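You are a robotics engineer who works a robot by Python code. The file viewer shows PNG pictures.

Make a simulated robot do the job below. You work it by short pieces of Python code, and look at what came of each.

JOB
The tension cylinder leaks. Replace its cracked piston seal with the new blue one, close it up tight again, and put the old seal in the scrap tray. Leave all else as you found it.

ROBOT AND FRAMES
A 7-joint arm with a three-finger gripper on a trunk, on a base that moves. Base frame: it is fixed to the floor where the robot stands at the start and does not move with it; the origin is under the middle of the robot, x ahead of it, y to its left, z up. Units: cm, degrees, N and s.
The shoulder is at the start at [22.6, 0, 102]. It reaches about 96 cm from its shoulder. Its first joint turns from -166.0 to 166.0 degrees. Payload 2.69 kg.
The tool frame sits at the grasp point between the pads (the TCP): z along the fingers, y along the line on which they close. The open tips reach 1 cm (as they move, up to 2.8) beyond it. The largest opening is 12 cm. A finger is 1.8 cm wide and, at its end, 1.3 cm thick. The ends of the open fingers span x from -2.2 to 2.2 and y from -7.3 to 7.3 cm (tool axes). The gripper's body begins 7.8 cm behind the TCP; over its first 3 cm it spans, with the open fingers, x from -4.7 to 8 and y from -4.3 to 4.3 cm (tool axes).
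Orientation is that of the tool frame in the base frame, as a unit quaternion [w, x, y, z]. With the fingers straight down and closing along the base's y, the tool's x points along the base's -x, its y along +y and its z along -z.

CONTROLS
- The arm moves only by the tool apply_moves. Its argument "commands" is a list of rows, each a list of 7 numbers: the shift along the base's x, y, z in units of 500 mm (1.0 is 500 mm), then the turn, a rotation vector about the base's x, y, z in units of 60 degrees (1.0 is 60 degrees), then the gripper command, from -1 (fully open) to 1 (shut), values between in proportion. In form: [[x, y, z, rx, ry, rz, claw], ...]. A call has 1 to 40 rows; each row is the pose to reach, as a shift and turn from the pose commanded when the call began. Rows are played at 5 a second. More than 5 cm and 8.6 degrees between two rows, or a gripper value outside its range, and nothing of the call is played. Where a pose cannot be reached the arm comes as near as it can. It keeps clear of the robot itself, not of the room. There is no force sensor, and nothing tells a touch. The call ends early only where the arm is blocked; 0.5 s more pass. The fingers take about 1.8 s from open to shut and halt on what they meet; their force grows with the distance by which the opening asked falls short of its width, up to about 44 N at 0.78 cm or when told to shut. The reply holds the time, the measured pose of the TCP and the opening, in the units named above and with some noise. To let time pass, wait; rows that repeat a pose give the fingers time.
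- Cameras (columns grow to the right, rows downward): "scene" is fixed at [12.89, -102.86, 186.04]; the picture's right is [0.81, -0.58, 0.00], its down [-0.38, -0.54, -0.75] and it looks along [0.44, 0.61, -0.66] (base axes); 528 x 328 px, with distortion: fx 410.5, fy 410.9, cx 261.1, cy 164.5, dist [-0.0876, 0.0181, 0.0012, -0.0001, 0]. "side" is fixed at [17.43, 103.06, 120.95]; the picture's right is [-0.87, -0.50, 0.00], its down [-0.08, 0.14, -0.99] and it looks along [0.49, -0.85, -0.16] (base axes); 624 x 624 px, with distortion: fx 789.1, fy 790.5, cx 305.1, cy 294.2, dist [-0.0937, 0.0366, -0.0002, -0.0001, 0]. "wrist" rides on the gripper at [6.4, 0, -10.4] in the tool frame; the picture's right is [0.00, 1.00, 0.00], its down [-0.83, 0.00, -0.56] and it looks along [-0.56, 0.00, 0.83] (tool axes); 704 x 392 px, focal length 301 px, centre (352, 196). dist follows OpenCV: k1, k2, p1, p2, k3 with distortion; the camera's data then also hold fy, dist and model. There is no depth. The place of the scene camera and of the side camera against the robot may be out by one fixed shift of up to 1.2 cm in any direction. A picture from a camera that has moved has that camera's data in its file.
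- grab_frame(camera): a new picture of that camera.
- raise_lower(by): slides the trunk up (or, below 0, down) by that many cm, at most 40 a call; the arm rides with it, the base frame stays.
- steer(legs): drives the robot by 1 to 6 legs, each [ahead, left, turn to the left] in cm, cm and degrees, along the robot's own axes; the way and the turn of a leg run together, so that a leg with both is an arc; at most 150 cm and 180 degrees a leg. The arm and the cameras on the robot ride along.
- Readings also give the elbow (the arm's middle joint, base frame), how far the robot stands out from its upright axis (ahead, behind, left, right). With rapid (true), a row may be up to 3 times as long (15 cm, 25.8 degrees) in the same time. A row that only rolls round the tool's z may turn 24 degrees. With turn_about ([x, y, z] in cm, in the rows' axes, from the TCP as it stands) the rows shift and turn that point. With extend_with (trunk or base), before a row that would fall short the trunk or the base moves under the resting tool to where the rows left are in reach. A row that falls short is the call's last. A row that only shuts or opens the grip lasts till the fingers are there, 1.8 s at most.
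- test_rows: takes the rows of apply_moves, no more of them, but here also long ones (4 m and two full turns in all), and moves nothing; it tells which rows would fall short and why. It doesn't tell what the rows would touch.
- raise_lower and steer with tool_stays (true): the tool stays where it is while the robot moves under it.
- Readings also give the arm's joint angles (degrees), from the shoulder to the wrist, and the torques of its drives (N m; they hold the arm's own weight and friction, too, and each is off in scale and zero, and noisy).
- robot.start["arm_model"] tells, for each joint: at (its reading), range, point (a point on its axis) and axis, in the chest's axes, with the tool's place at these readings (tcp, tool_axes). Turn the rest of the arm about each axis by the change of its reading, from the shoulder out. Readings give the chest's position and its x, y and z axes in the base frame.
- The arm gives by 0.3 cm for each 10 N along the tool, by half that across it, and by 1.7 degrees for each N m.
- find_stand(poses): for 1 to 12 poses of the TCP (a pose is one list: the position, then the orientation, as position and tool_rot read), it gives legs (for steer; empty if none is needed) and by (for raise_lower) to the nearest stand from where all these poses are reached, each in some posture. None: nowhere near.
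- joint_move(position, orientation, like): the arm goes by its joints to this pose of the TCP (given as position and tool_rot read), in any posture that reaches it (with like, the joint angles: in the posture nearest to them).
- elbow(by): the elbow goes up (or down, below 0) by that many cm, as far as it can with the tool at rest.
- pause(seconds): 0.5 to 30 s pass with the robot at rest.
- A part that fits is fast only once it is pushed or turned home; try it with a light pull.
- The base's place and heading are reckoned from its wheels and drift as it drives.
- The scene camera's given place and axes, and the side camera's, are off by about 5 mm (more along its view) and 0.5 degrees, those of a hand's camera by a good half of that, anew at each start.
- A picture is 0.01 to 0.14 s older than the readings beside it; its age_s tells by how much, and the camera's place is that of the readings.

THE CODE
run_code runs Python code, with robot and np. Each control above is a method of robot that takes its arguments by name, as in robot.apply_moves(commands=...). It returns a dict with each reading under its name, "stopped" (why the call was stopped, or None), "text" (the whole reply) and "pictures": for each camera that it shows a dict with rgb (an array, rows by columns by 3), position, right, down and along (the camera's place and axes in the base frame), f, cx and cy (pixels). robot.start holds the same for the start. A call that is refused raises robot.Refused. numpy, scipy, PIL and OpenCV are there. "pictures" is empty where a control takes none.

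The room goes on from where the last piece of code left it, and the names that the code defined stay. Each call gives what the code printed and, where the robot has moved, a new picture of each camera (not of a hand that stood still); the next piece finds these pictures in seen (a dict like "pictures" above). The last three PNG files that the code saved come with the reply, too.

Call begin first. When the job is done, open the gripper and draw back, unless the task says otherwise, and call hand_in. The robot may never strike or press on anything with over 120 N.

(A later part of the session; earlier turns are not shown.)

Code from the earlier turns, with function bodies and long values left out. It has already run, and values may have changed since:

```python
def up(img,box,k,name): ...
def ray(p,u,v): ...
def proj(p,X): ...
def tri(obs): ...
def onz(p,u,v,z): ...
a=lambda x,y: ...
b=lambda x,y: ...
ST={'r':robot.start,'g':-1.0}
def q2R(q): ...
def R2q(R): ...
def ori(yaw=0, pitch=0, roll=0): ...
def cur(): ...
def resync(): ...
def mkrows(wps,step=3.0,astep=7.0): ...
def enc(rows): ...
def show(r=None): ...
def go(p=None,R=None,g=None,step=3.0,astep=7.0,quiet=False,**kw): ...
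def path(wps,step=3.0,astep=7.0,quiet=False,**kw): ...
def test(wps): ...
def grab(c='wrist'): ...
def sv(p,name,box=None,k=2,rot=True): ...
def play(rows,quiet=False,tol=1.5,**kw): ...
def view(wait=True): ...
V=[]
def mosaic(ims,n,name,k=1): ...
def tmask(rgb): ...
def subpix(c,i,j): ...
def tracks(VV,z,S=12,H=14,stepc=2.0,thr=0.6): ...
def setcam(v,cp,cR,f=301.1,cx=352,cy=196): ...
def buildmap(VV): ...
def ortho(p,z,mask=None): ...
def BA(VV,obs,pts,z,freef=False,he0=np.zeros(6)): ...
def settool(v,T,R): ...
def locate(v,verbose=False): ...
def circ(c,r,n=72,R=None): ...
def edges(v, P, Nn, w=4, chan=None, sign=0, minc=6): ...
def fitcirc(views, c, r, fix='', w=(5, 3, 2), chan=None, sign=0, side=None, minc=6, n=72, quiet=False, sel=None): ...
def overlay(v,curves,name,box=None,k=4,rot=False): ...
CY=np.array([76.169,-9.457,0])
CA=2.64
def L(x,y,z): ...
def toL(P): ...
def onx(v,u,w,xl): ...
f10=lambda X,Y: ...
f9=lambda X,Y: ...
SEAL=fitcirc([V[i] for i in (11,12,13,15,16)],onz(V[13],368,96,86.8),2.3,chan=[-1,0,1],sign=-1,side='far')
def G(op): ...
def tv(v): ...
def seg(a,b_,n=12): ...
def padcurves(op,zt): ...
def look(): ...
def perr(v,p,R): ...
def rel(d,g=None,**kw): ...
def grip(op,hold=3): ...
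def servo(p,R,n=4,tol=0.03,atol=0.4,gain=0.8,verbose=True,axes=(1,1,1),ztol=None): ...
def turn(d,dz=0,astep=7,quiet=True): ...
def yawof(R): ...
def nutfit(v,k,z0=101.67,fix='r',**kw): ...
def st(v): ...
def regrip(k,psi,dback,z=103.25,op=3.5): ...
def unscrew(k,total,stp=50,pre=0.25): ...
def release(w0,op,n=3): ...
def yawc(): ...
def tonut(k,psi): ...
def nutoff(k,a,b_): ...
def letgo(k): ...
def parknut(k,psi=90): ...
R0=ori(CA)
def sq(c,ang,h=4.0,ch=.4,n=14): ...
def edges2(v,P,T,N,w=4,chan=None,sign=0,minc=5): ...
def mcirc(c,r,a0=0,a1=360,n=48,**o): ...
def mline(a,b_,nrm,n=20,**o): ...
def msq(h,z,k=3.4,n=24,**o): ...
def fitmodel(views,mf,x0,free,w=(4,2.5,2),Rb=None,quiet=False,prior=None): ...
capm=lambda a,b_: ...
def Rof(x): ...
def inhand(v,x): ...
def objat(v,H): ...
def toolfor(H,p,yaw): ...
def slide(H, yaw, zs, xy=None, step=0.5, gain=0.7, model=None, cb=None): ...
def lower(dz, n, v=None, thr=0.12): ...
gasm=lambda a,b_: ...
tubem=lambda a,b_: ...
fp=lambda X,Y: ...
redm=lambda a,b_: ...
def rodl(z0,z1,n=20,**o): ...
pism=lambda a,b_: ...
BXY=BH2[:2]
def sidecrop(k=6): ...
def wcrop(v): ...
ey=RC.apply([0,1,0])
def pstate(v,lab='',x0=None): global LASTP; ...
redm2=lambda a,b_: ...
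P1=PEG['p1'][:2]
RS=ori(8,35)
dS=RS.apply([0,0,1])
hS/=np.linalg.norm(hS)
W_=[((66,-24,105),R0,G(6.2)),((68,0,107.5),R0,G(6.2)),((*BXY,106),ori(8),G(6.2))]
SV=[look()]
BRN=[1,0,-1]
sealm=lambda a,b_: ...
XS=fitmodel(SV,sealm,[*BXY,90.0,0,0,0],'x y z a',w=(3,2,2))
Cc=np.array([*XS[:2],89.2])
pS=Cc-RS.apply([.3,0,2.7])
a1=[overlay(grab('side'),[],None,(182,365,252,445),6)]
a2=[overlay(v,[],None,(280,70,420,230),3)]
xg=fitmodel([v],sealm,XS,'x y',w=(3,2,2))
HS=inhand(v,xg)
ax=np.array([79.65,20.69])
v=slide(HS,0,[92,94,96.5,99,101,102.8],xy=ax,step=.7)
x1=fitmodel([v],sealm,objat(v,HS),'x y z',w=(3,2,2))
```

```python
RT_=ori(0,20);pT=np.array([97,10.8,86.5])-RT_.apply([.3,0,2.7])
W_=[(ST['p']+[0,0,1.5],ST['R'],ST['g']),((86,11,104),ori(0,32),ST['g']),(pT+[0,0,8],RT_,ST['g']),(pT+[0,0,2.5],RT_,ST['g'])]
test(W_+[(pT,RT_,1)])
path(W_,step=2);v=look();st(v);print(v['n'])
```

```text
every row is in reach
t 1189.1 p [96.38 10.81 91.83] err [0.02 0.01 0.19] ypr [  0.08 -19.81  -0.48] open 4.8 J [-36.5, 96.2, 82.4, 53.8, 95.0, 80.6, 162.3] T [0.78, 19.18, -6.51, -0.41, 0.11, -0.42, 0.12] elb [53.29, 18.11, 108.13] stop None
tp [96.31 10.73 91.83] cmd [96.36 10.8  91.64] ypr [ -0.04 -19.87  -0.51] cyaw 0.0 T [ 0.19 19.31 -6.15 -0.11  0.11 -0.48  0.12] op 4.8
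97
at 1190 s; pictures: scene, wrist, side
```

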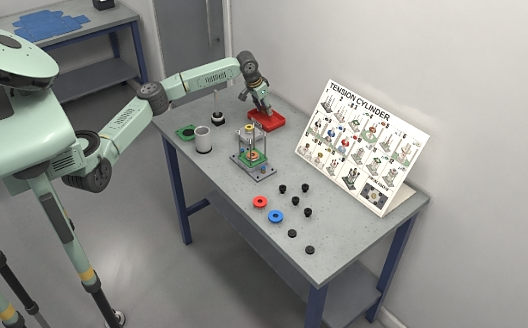

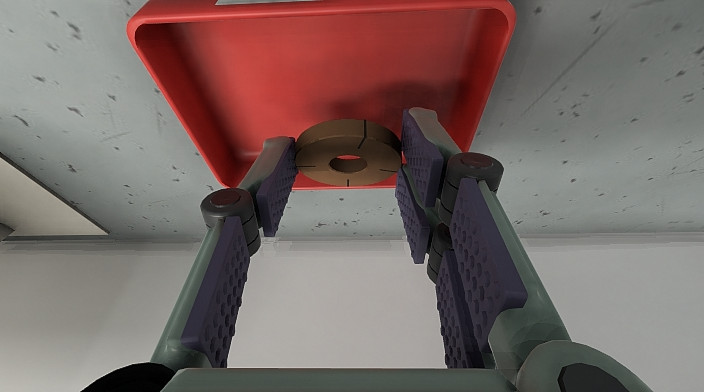

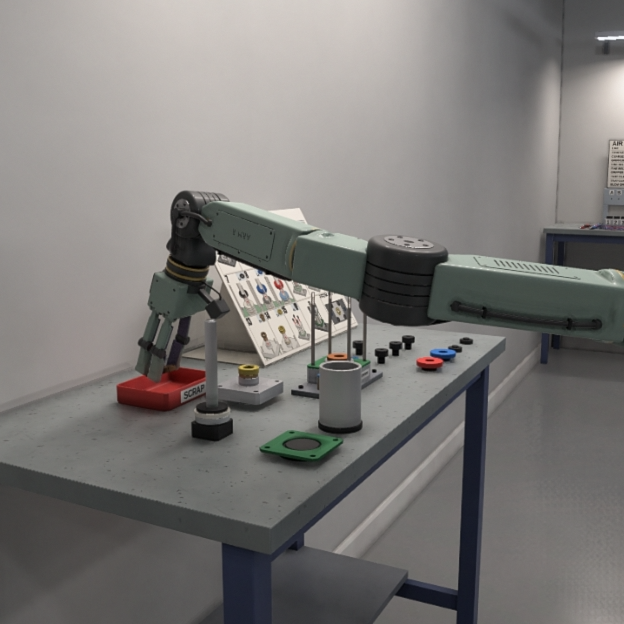

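```python
rel((0,0,-2.6),step=.6,quiet=True);v=lower(.15,4,thr=.12)
release(4.9,6.0);rel((0,0,7),step=1.5,quiet=True);v=look()
overlay(v,[],'a.png',(170,0,530,200),3,True)
```

```text
z 89.076 lag 0.008 [ 0.25 18.82 -7.03 -0.18  0.14 -0.46  0.18] 75
  z 88.868 lag -0.051 [ 0.08 18.59 -6.72 -0.53  0.17 -0.42  0.08] 76
  z 88.825 lag 0.057 [-0.41 18.22 -6.37 -0.39  0.12 -0.31  0.08] 74
  z 88.819 lag 0.200 [-0.68 17.15 -5.45 -0.58  0.28 -0.34  0.08] 76
at 1198 s; pictures: scene, wrist, side, a.png
```

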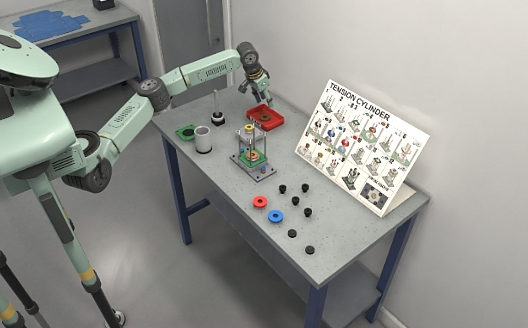

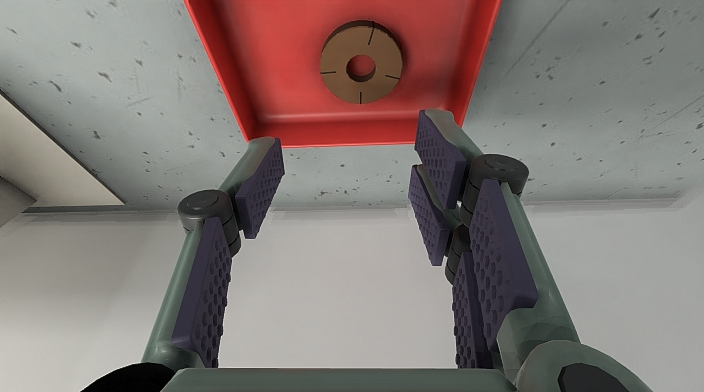

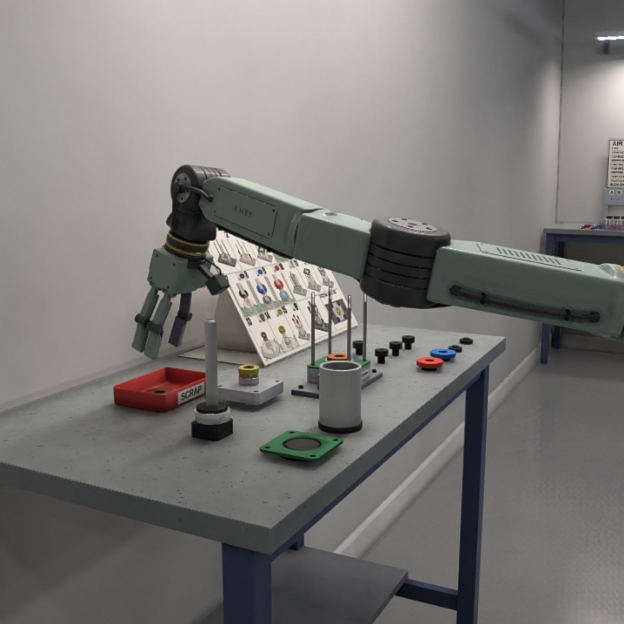

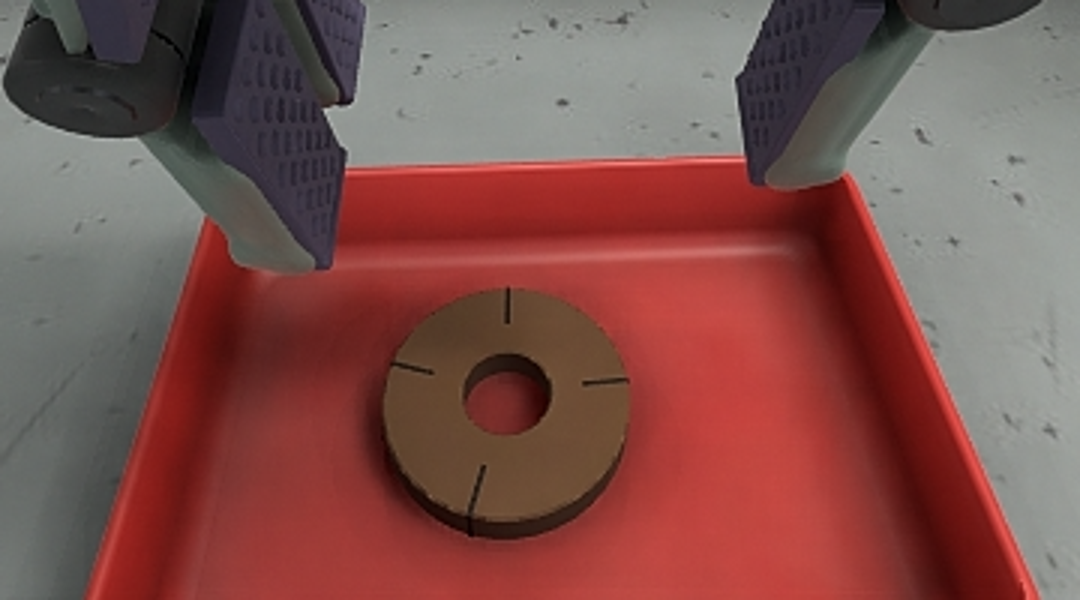

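```python
path([((88,11,103),ori(0,15),G(3.2)),((80,13,107),ori(CA,0),G(3.2)),((*BXY,106),R0,G(3.2))],step=2.5,quiet=True)
KV=[look()];go(R=ori(92.64),quiet=True);KV.append(look());go(R=R0,quiet=True);KV.append(look())
bare=lambda a,b_:[mcirc((0,0,0),2.15,n=60,side='far',sign=1),mcirc((0,0,-.53),2.15,120,240,n=24,sign=1),mcirc((0,0,11.55+b_),.8,n=36,side='far',minc=3),mcirc((0,0,11.75+b_),.6,n=36,minc=3)]
bare0=lambda a,b_:[mcirc((0,0,0),2.15,n=60,side='far',sign=1),mcirc((0,0,-.53),2.15,n=60,side='near',sign=1),mcirc((0,0,11.55+b_),.8,n=36,side='far',minc=3),mcirc((0,0,11.75+b_),.6,n=36,minc=3)]
XK=fitmodel(KV,bare0,[79.68,20.69,89.22,0,0,0],'x y z rx ry b',w=(4,2,2))
overlay(KV[2],fitmodel.curves,'a.png',(290,30,410,180),7);overlay(KV[1],fitmodel.curves,'b.png',(290,30,410,180),7)
```

```text
fit [79.75, 20.745, 89.159, 0.188, -0.316, 0.0, 0.0, 0.119] n 315 med 0.22
at 1209 s; pictures: scene, wrist, side, a.png, b.png
```

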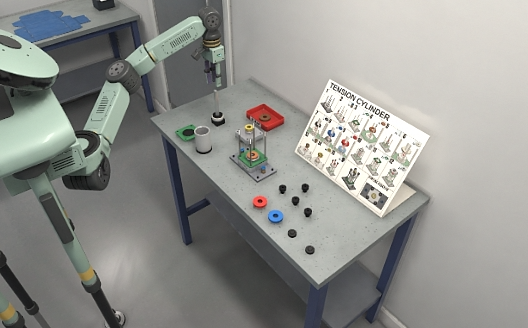

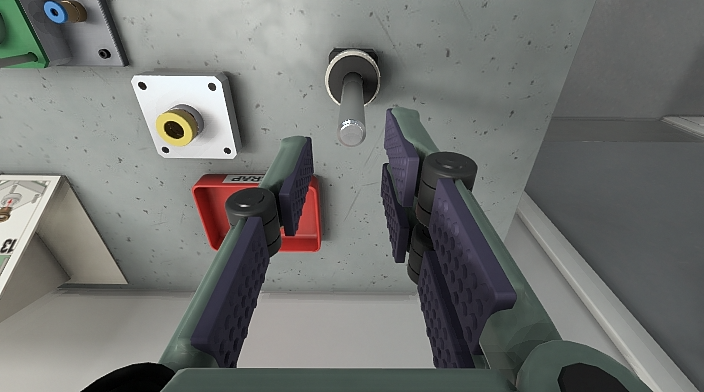

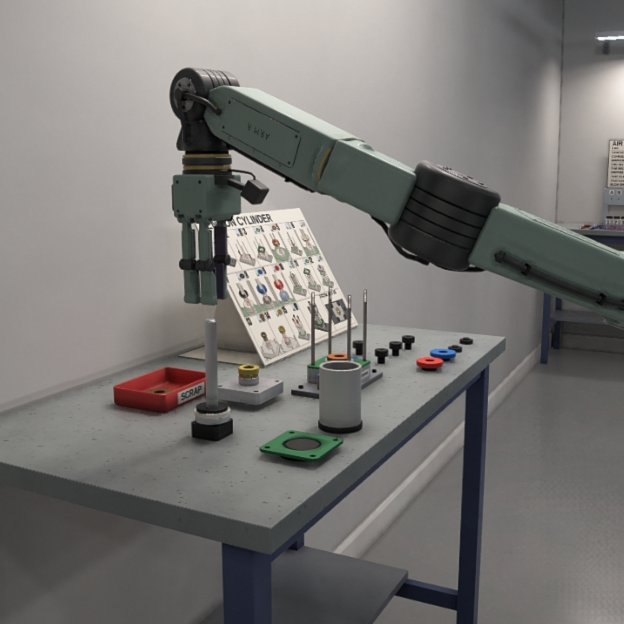

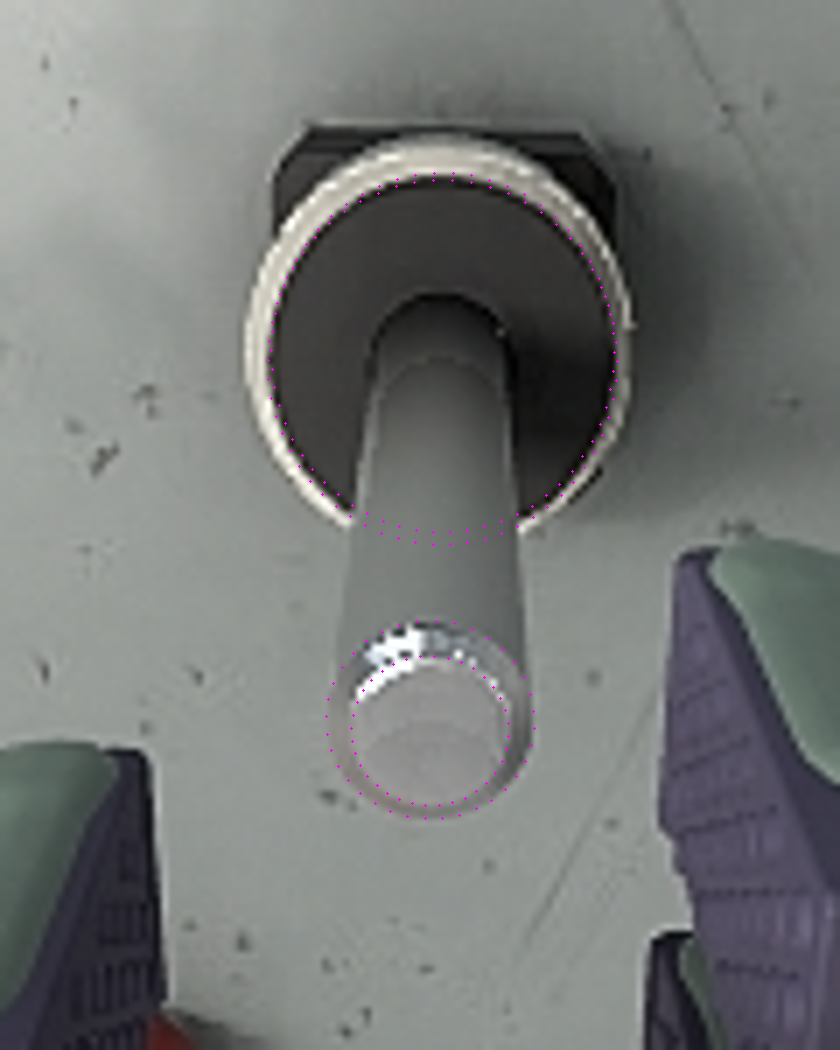

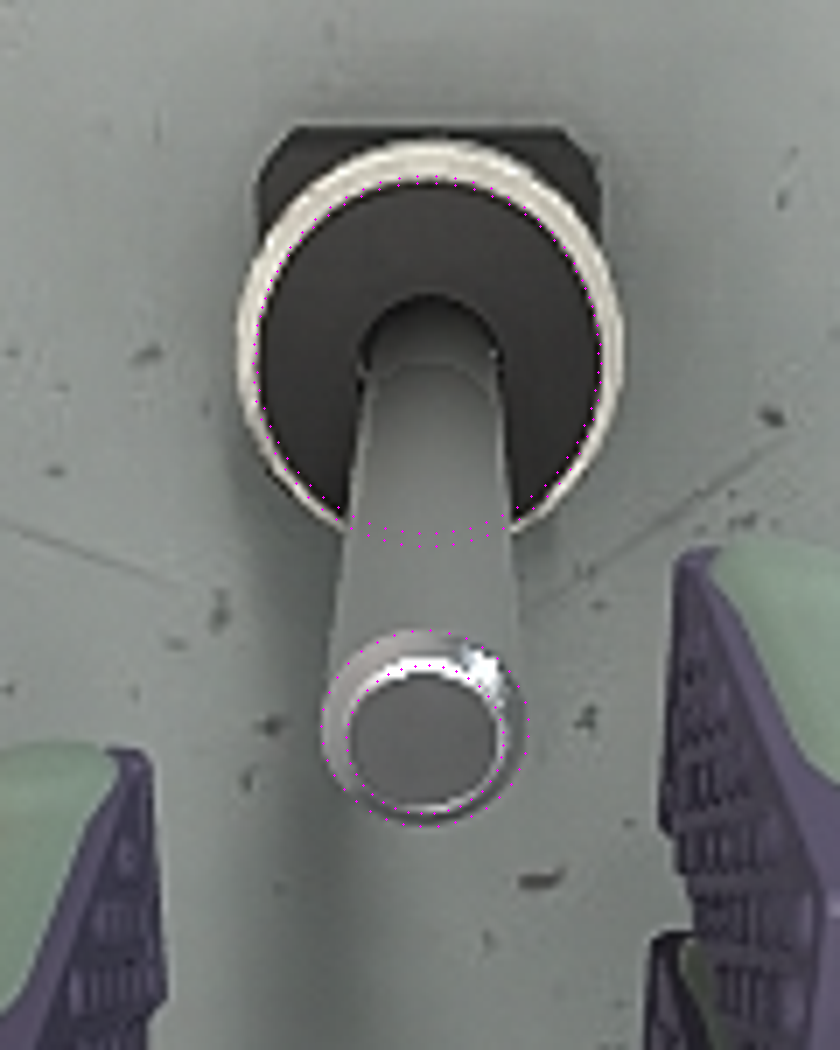

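```python
RTOP=XK[:3]+Rof(XK).apply([0,0,11.87]);print(RTOP)
pk=np.array([*(RTOP[:2]-.05*ey[:2]),99.6])
go(pk+[0,0,4.5],R0,quiet=True);v=servo(pk+[0,0,4.5],R0,tol=.06,atol=.3)
rel((0,0,-4.5),step=1,quiet=True);v=servo(pk,R0,tol=.04,atol=.25)
print(grip(0,6));v=look();st(v)
xg=fitmodel([v],bare0,XK,'x y rx ry',w=(4,2,2));HK=inhand(v,xg);print(HK[0])
i1=overlay(v,fitmodel.curves,None,(280,40,420,260),5)
rel((0,0,3),step=.5,quiet=True);v=look();st(v)
x1=fitmodel([v],bare0,objat(v,HK)+[0,0,0,0,0,0,*XK[6:]],'x y rx ry',w=(4,2,2));print(inhand(v,x1)[0])
mosaic([i1,overlay(v,fitmodel.curves,None,(280,40,420,260),5)],2,'a.png')
sv(grab('side'),'b.png',(172,260,252,450),6,False)
```

```text
[ 79.68  20.71 101.03]
  servo 2 [0.024, -0.036, 0.061] [-0.13, -0.21, -0.14] 214
  servo 1 [-0.003, -0.0, -0.009] [-0.16, -0.17, -0.15] 196
1.49
tp [79.69 20.65 99.6 ] cmd [79.76 20.77 99.53] ypr [2.79 0.17 0.15] cyaw 2.6 T [-0.52 16.3  -6.89 -1.52  0.01  0.09  0.05] op 1.49
fit [79.772, 20.739, 89.159, 0.196, -0.423, 0.0, 0.0, 0.119] n 99 med 0.17
[-0.12  0.05 10.44]
tp [ 79.78  20.64 102.67] cmd [ 79.76  20.77 102.53] ypr [2.79 0.2  0.15] cyaw 2.6 T [-0.04 17.52 -7.32 -1.73 -0.01  0.1   0.08] op 1.49
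fit [79.853, 20.726, 92.232, 0.193, -0.403, 0.004, 0.0, 0.119] n 99 med 0.18
[-0.11  0.05 10.44]
at 1220 s; pictures: scene, wrist, side, a.png, b.png
```

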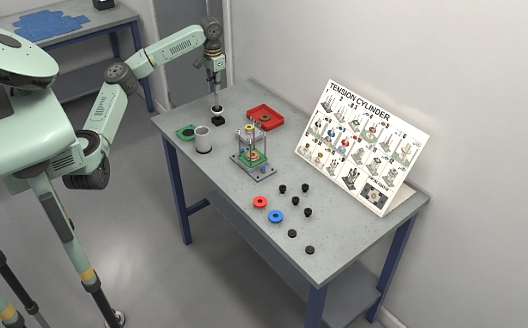

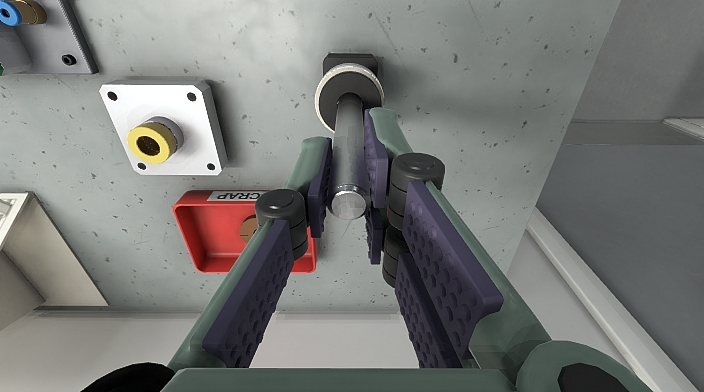

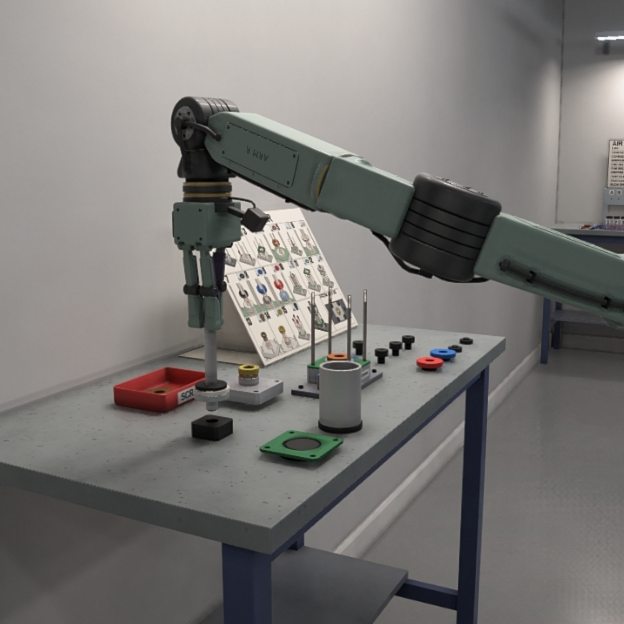

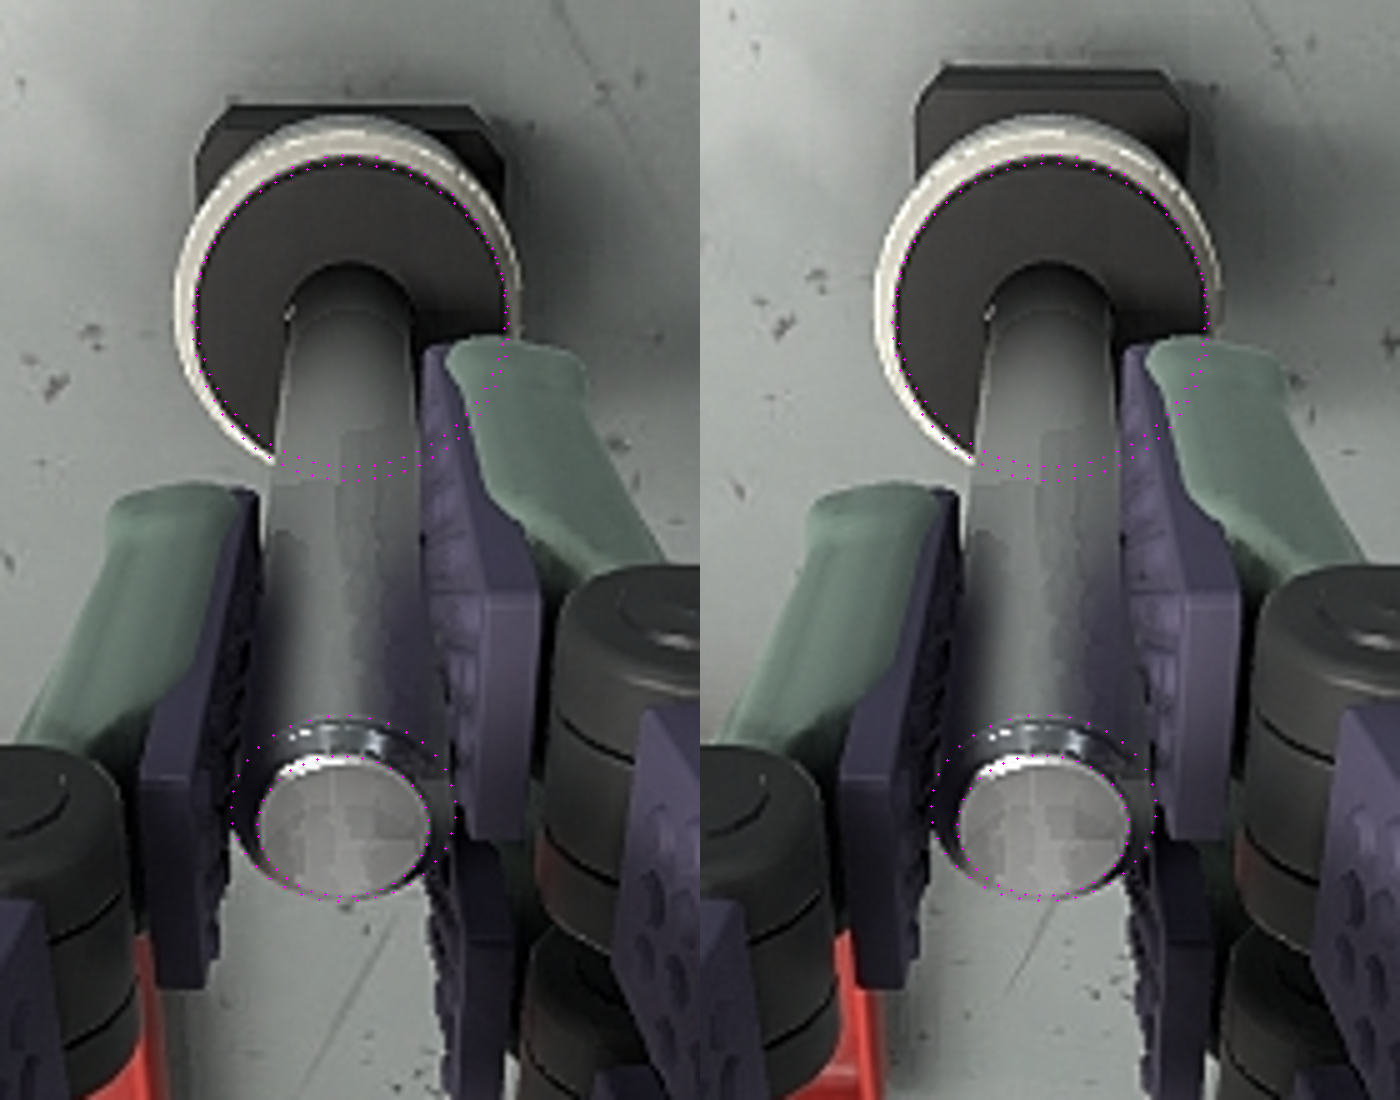

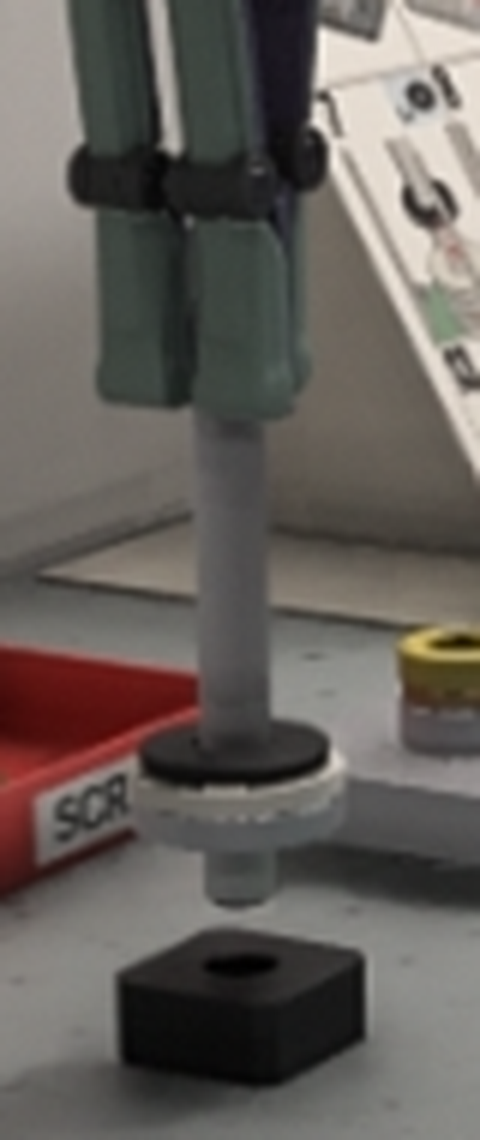

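```python
def rodl2(z0,z1,d,n=20,**o):
    sx=.64/d;sy=np.sqrt(.64-sx*sx)
    return [mline((-sx,s_*sy,z0),(-sx,s_*sy,z1),(0,s_,0),n,**o) for s_ in (-1,1)]
bare1=lambda a,b_:rodl2(.8,4.5,6.1,minc=3)+[mcirc((0,0,-1.93),2.35,140,220,n=30,sign=-1,minc=3),mcirc((0,0,11.67),.8,n=36,side='far',minc=3),mcirc((0,0,11.87),.6,n=36,minc=3)]
o=objat(v,HK);o[:2]-=[.07,.04];o[3:6]=[0,0,CA]
x1=fitmodel([v],bare1,o,'x y rx ry',w=(3,2,2));HK=inhand(v,x1);print(HK[0],yawof(v['tR']))
cv_=fitmodel.curves
wh=lambda a,b_:[mcirc((0,0,-.53),2.42,60,300,n=60,side='far',sign=-1,minc=3),mcirc((0,0,-1.13),2.42,130,230,n=30,minc=2)]
xw=fitmodel([v],wh,x1,'x y',w=(2,2))
overlay(v,cv_,'a.png',(300,50,400,235),8)
HKS=(HK[0]+HK[1].apply([0,0,-3.72]),HK[1])
p,R=toolfor(HKS,(*CY[:2],102.0),CA);print(p)
test([((79,12,112),R,1),(p,R,1)])
```

```text
fit [79.786, 20.69, 92.232, 0.011, -0.068, 2.64, 0.0, 0.0] n 125 med 0.15
[-0.04  0.02 10.44] [2.79 0.2  0.15]
fit [79.739, 20.677, 92.232, 0.011, -0.068, 2.64, 0.0, 0.0] n 55 med 0.28
[ 76.18  -9.5  116.16]
every row is in reach
at 1220 s; pictures: scene, wrist, side, a.png
```

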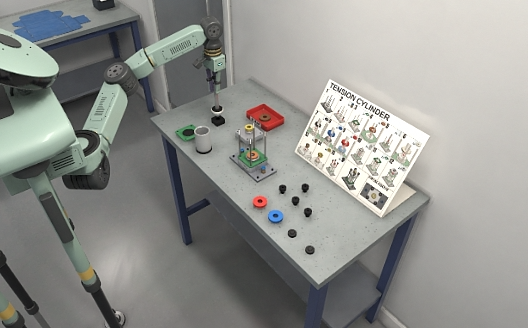

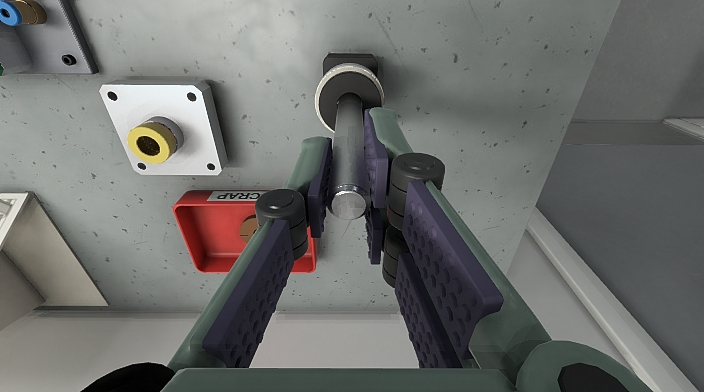

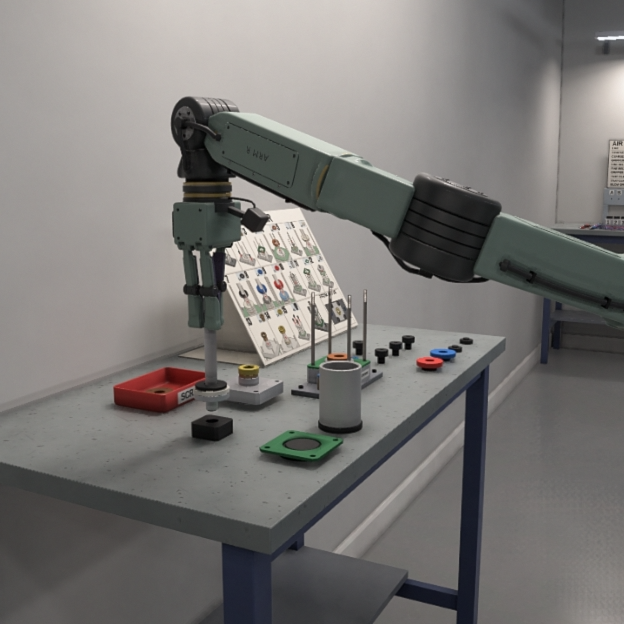

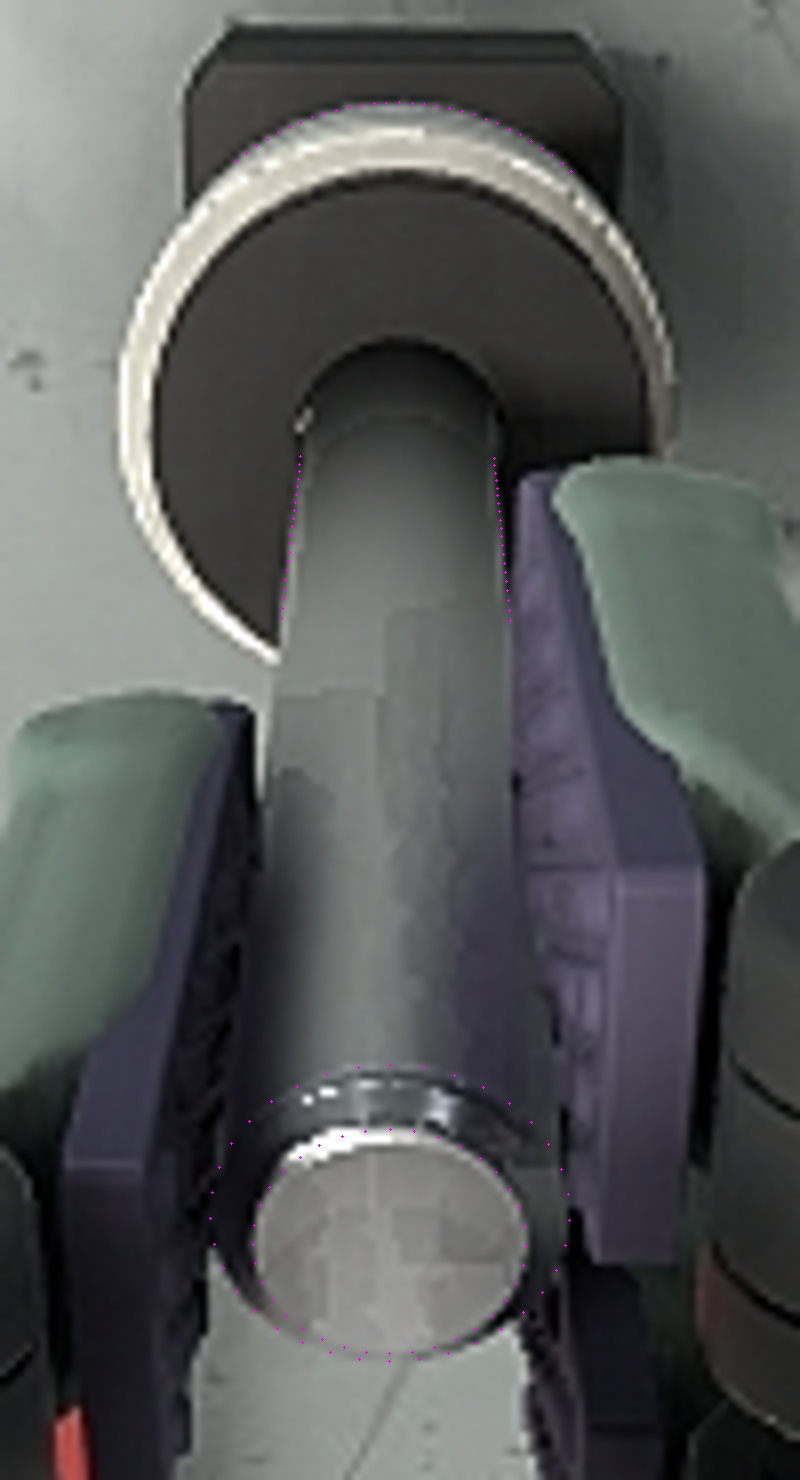

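```python
p,R=toolfor(HKS,(*CY[:2],100.3),CA)
path([((*ST['p'][:2],108),R,1),(p+ey*12,R,1),(p,R,1,1.5)],step=2.5)
v=servo(p,R,tol=.1,atol=.3,ztol=.2)
v=slide(HKS,CA,[97,93.5,90.8],step=1.0)
p,R=toolfor(HKS,(*CY[:2],90.7),CA);v=servo(p,R,tol=.035,atol=.3,ztol=.1,n=6);print(objat(v,HKS)[:3]-CY)
sv(grab('side'),'b.png',(305,300,375,380),10,False);overlay(v,[],'a.png',(280,20,420,160),6)
```

```text
t 1223.9 p [ 76.13  -9.76 114.63] err [-0.05 -0.26  0.17] ypr [2.75 0.34 0.24] open 1.49 J [-27.4, 119.9, 75.4, 64.4, 67.0, 114.7, 131.3] T [-0.26, 15.61, -6.81, -3.63, 0.02, 0.01, -0.02] elb [51.59, 11.04, 122.1] stop None
  servo 1 [-0.008, 0.06, 0.022] [0.1, -0.0, 0.03] 440
z 97.00 obj [0.037, 0.061, -0.066] [-0.09, 0.0, -0.04] lag [-0.02, -0.09, 0.08] T [ 0.46 15.1  -7.3  -4.18 -0.1   0.11  0.09] 1.49
z 93.50 obj [0.019, 0.0, 0.035] [-0.1, 0.01, -0.04] lag [-0.01, -0.11, 0.11] T [ 0.54 15.15 -7.69 -4.09 -0.02  0.14  0.09] 1.49
z 90.80 obj [-0.036, -0.028, -0.05] [-0.09, 0.02, -0.04] lag [-0.05, -0.14, 0.06] T [-0.11 15.49 -7.7  -3.86  0.03  0.03  0.05] 1.49
  servo 0 [0.033, 0.004, -0.055] [0.09, 0.0, 0.04] 348
[-0.03 -0.03 90.75]
at 1231 s; pictures: scene, wrist, side, b.png, a.png
```

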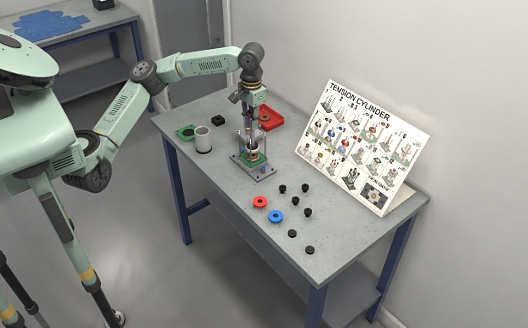

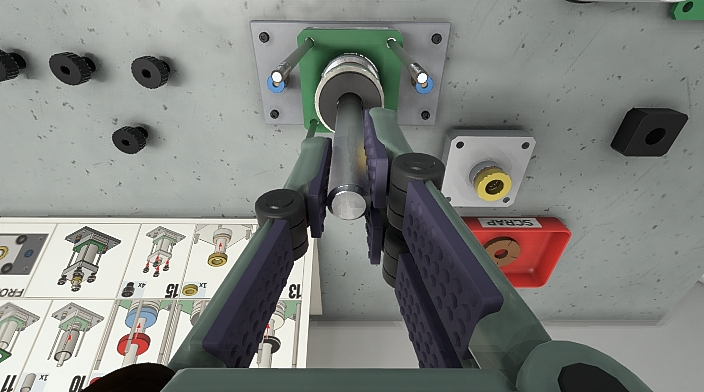

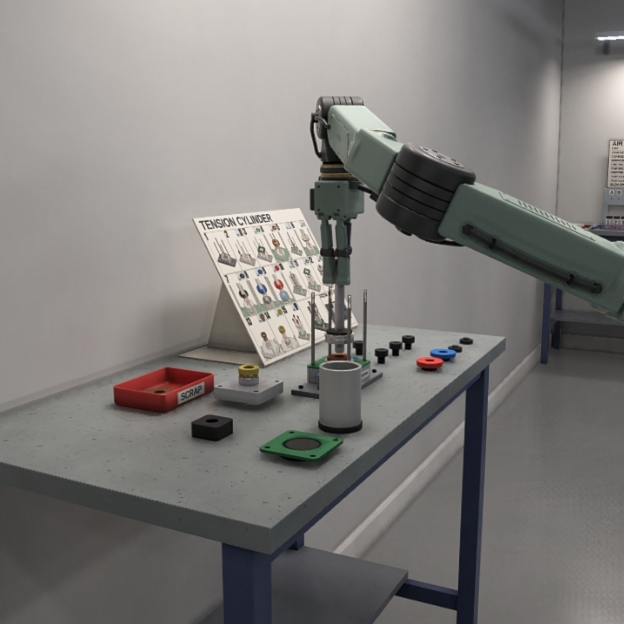

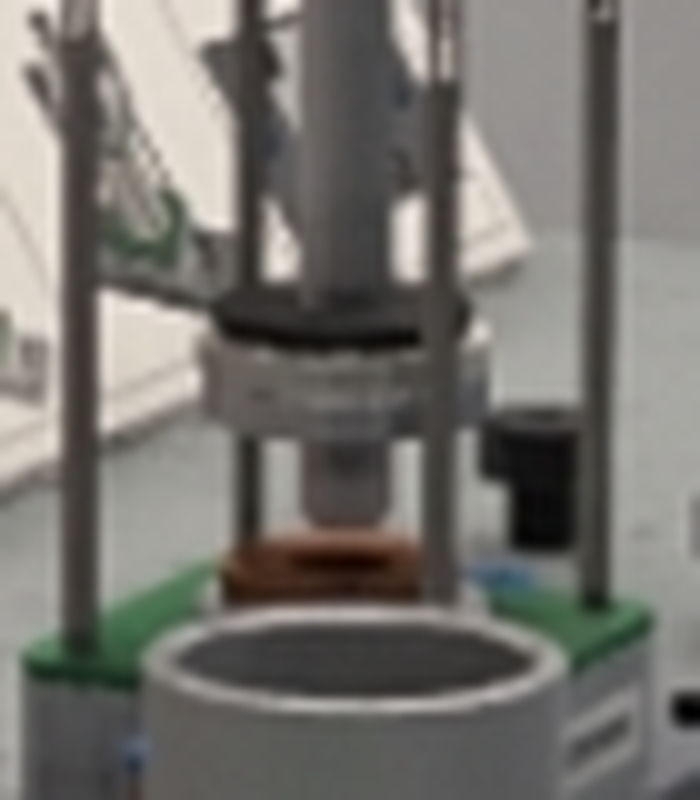

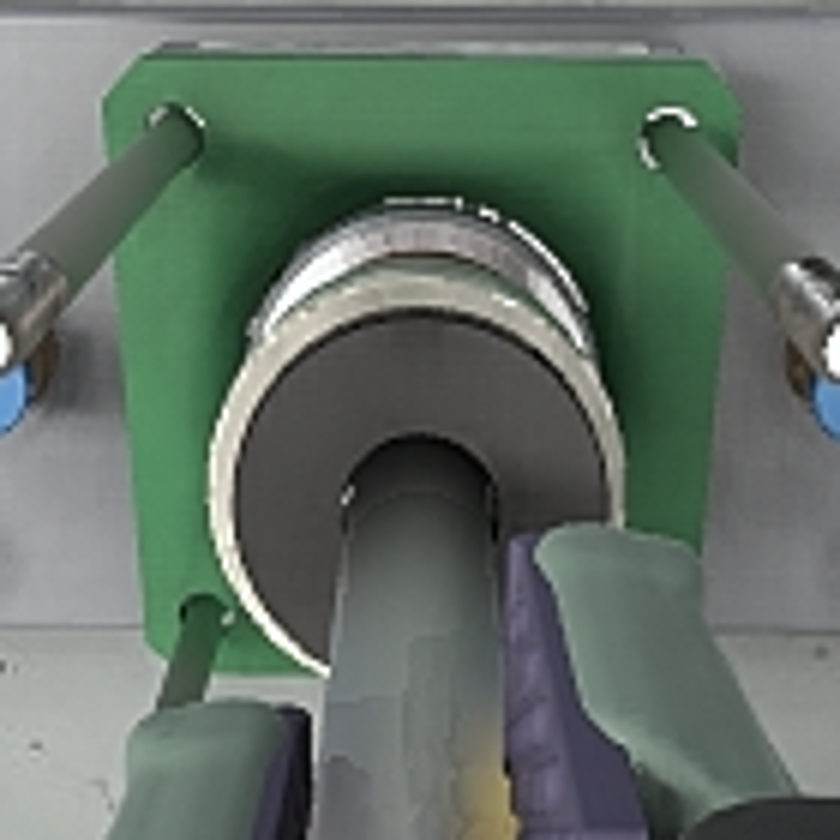

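```python
v=slide(HKS,CA,[90.3,89.9,89.5,89.1,88.7],step=.25)
v=lower(.12,6,thr=.2);print(objat(v,HK),objat(v,HKS))
x1=fitmodel([v],bare1,objat(v,HK),'x y rx ry',w=(3,2,2))
sv(grab('side'),'b.png',(305,300,375,380),10,False)
```

```text
z 90.30 obj [0.01, -0.043, 0.034] [-0.09, 0.01, -0.04] lag [-0.03, -0.17, 0.1] T [ 0.38 15.18 -8.07 -3.77  0.01  0.08  0.15] 1.49
z 89.90 obj [0.048, 0.024, -0.008] [-0.1, 0.01, -0.04] lag [0.01, -0.13, 0.09] T [ 0.05 15.05 -7.83 -4.05 -0.04  0.11  0.05] 1.49
z 89.50 obj [-0.028, 0.066, 0.068] [-0.1, 0.01, -0.04] lag [-0.03, -0.07, 0.16] T [ 0.37 14.6  -8.15 -3.89  0.05  0.13  0.06] 1.49
z 89.10 obj [0.026, 0.051, -0.033] [-0.1, 0.02, -0.03] lag [0.01, -0.04, 0.13] T [ 0.22 15.14 -8.28 -3.77 -0.11  0.19  0.07] 1.49
z 88.70 obj [-0.061, 0.017, 0.028] [-0.1, -0.02, -0.04] lag [-0.07, -0.04, 0.16] T [ 0.43 15.53 -8.44 -3.89 -0.1   0.1   0.01] 1.49
  z 102.729 lag -0.049 [ 0.69 14.95 -8.11 -3.87 -0.02  0.08  0.09] 322
  z 102.613 lag -0.046 [ 0.16 14.59 -7.95 -3.65 -0.05  0.13  0.08] 325
  z 102.495 lag -0.043 [ 0.6  15.   -8.18 -4.14 -0.04  0.12  0.05] 319
  z 102.469 lag 0.051 [ 0.75 13.8  -7.64 -3.02 -0.33 -0.08  0.11] 322
  z 102.469 lag 0.170 [-0.08 12.79 -6.72 -2.64 -0.47  0.52  0.11] 319
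  z 102.466 lag 0.288 [ 0.02 12.58 -5.77 -2.25 -0.39  0.38  0.03] 319
[76.13 -9.46 92.02 -0.25 -0.17  2.58  0.    0.  ] [76.14 -9.48 88.3  -0.25 -0.17  2.58  0.    0.  ]
fit [76.003, -9.455, 92.023, -0.218, 0.457, 2.578, 0.0, 0.0] n 124 med 0.26
at 1244 s; pictures: scene, wrist, side, b.png
```

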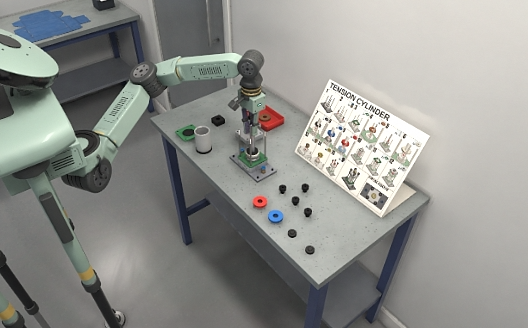

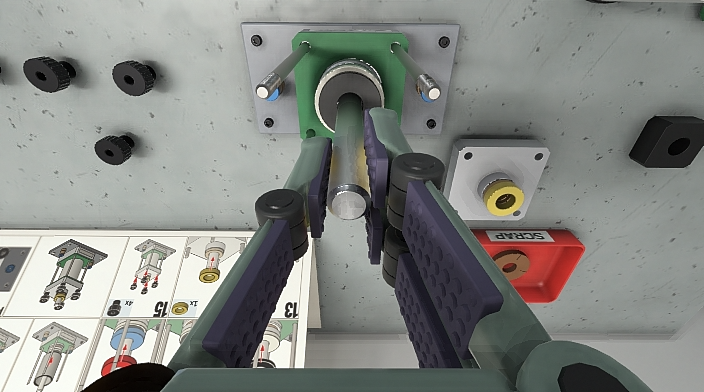

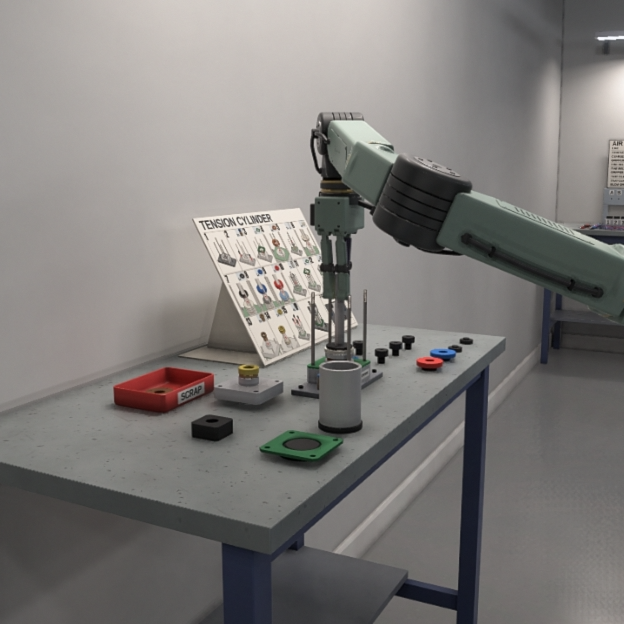

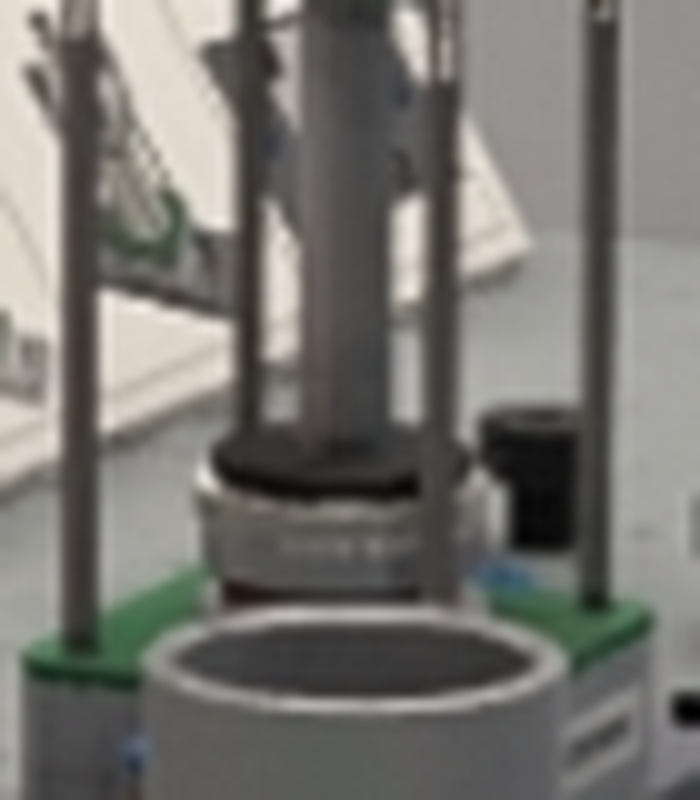

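```python
rel((0,0,.25),quiet=True);release(1.7,3.2);rel((0,0,5.5),step=1.2,quiet=True);v=look()
rodtop=lambda a,b_:[mcirc((0,0,-.2),.8,n=36,side='far',minc=3),mcirc((0,0,0),.6,n=36,minc=3)]
XRT=fitmodel([v],rodtop,[*CY[:2],103.9,0,0,0],'x y',w=(3,2,2))
path([((68,-22,107),R0,G(5.8)),((*SEAL[:2],100),R0,G(5.8)),((*SEAL[:2],91.5),R0,G(5.8))],step=3,quiet=True);v=look()
BLU=[-1,0,1]
blum=lambda a,b_:[mcirc((0,0,0),2.408,n=72,side='far',chan=BLU,sign=-1),mcirc((0,0,-.8),2.408,120,240,n=30,chan=BLU,sign=-1),mcirc((0,0,0),.85,110,250,n=24,chan=BLU,sign=1,minc=3)]
XB=fitmodel([v],blum,[*SEAL[:2],86.69,0,0,CA],'x y',w=(3,2,2))
pb=np.array([*(XB[:2]-.02*ey[:2]),88.92])
go(pb,R0,step=.7,quiet=True);v=servo(pb,R0,tol=.05,atol=.3,ztol=.05)
print(grip(4.3,5));v=look();st(v);xg=fitmodel([v],blum,XB,'x y',w=(3,2,2));HB=inhand(v,xg);print(HB[0])
rel((0,0,2),step=.5,quiet=True);v=look()
x1=fitmodel([v],blum,objat(v,HB),'x y z rx ry',w=(3,2,2));print(inhand(v,x1)[0],yawof(v['tR']))
overlay(v,fitmodel.curves,'a.png',(280,80,420,220),6)
```

```text
fit [76.111, -9.487, 103.9, 0.0, 0.0, 0.0, 0.0, 0.0] n 55 med 0.16
fit [67.353, -34.863, 86.69, 0.0, 0.0, 2.64, 0.0, 0.0] n 99 med 0.21
  servo 4 [0.014, 0.068, -0.011] [0.07, -0.13, -0.08] 92
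4.71
tp [ 67.34 -34.94  88.95] cmd [ 67.37 -34.8   88.82] ypr [ 2.72  0.13 -0.04] cyaw 2.6 T [ 0.22 14.63 -7.76 -2.95  0.    0.15  0.04] op 4.71
fit [67.363, -34.914, 86.69, 0.0, 0.0, 2.64, 0.0, 0.0] n 99 med 0.26
[-0.03  0.03  2.26]
fit [67.394, -34.906, 88.639, -1.047, -0.932, 2.643, 0.0, 0.0] n 100 med 0.1
[-0.07  0.03  2.35] [ 2.72  0.13 -0.05]
at 1261 s; pictures: scene, wrist, side, a.png
```

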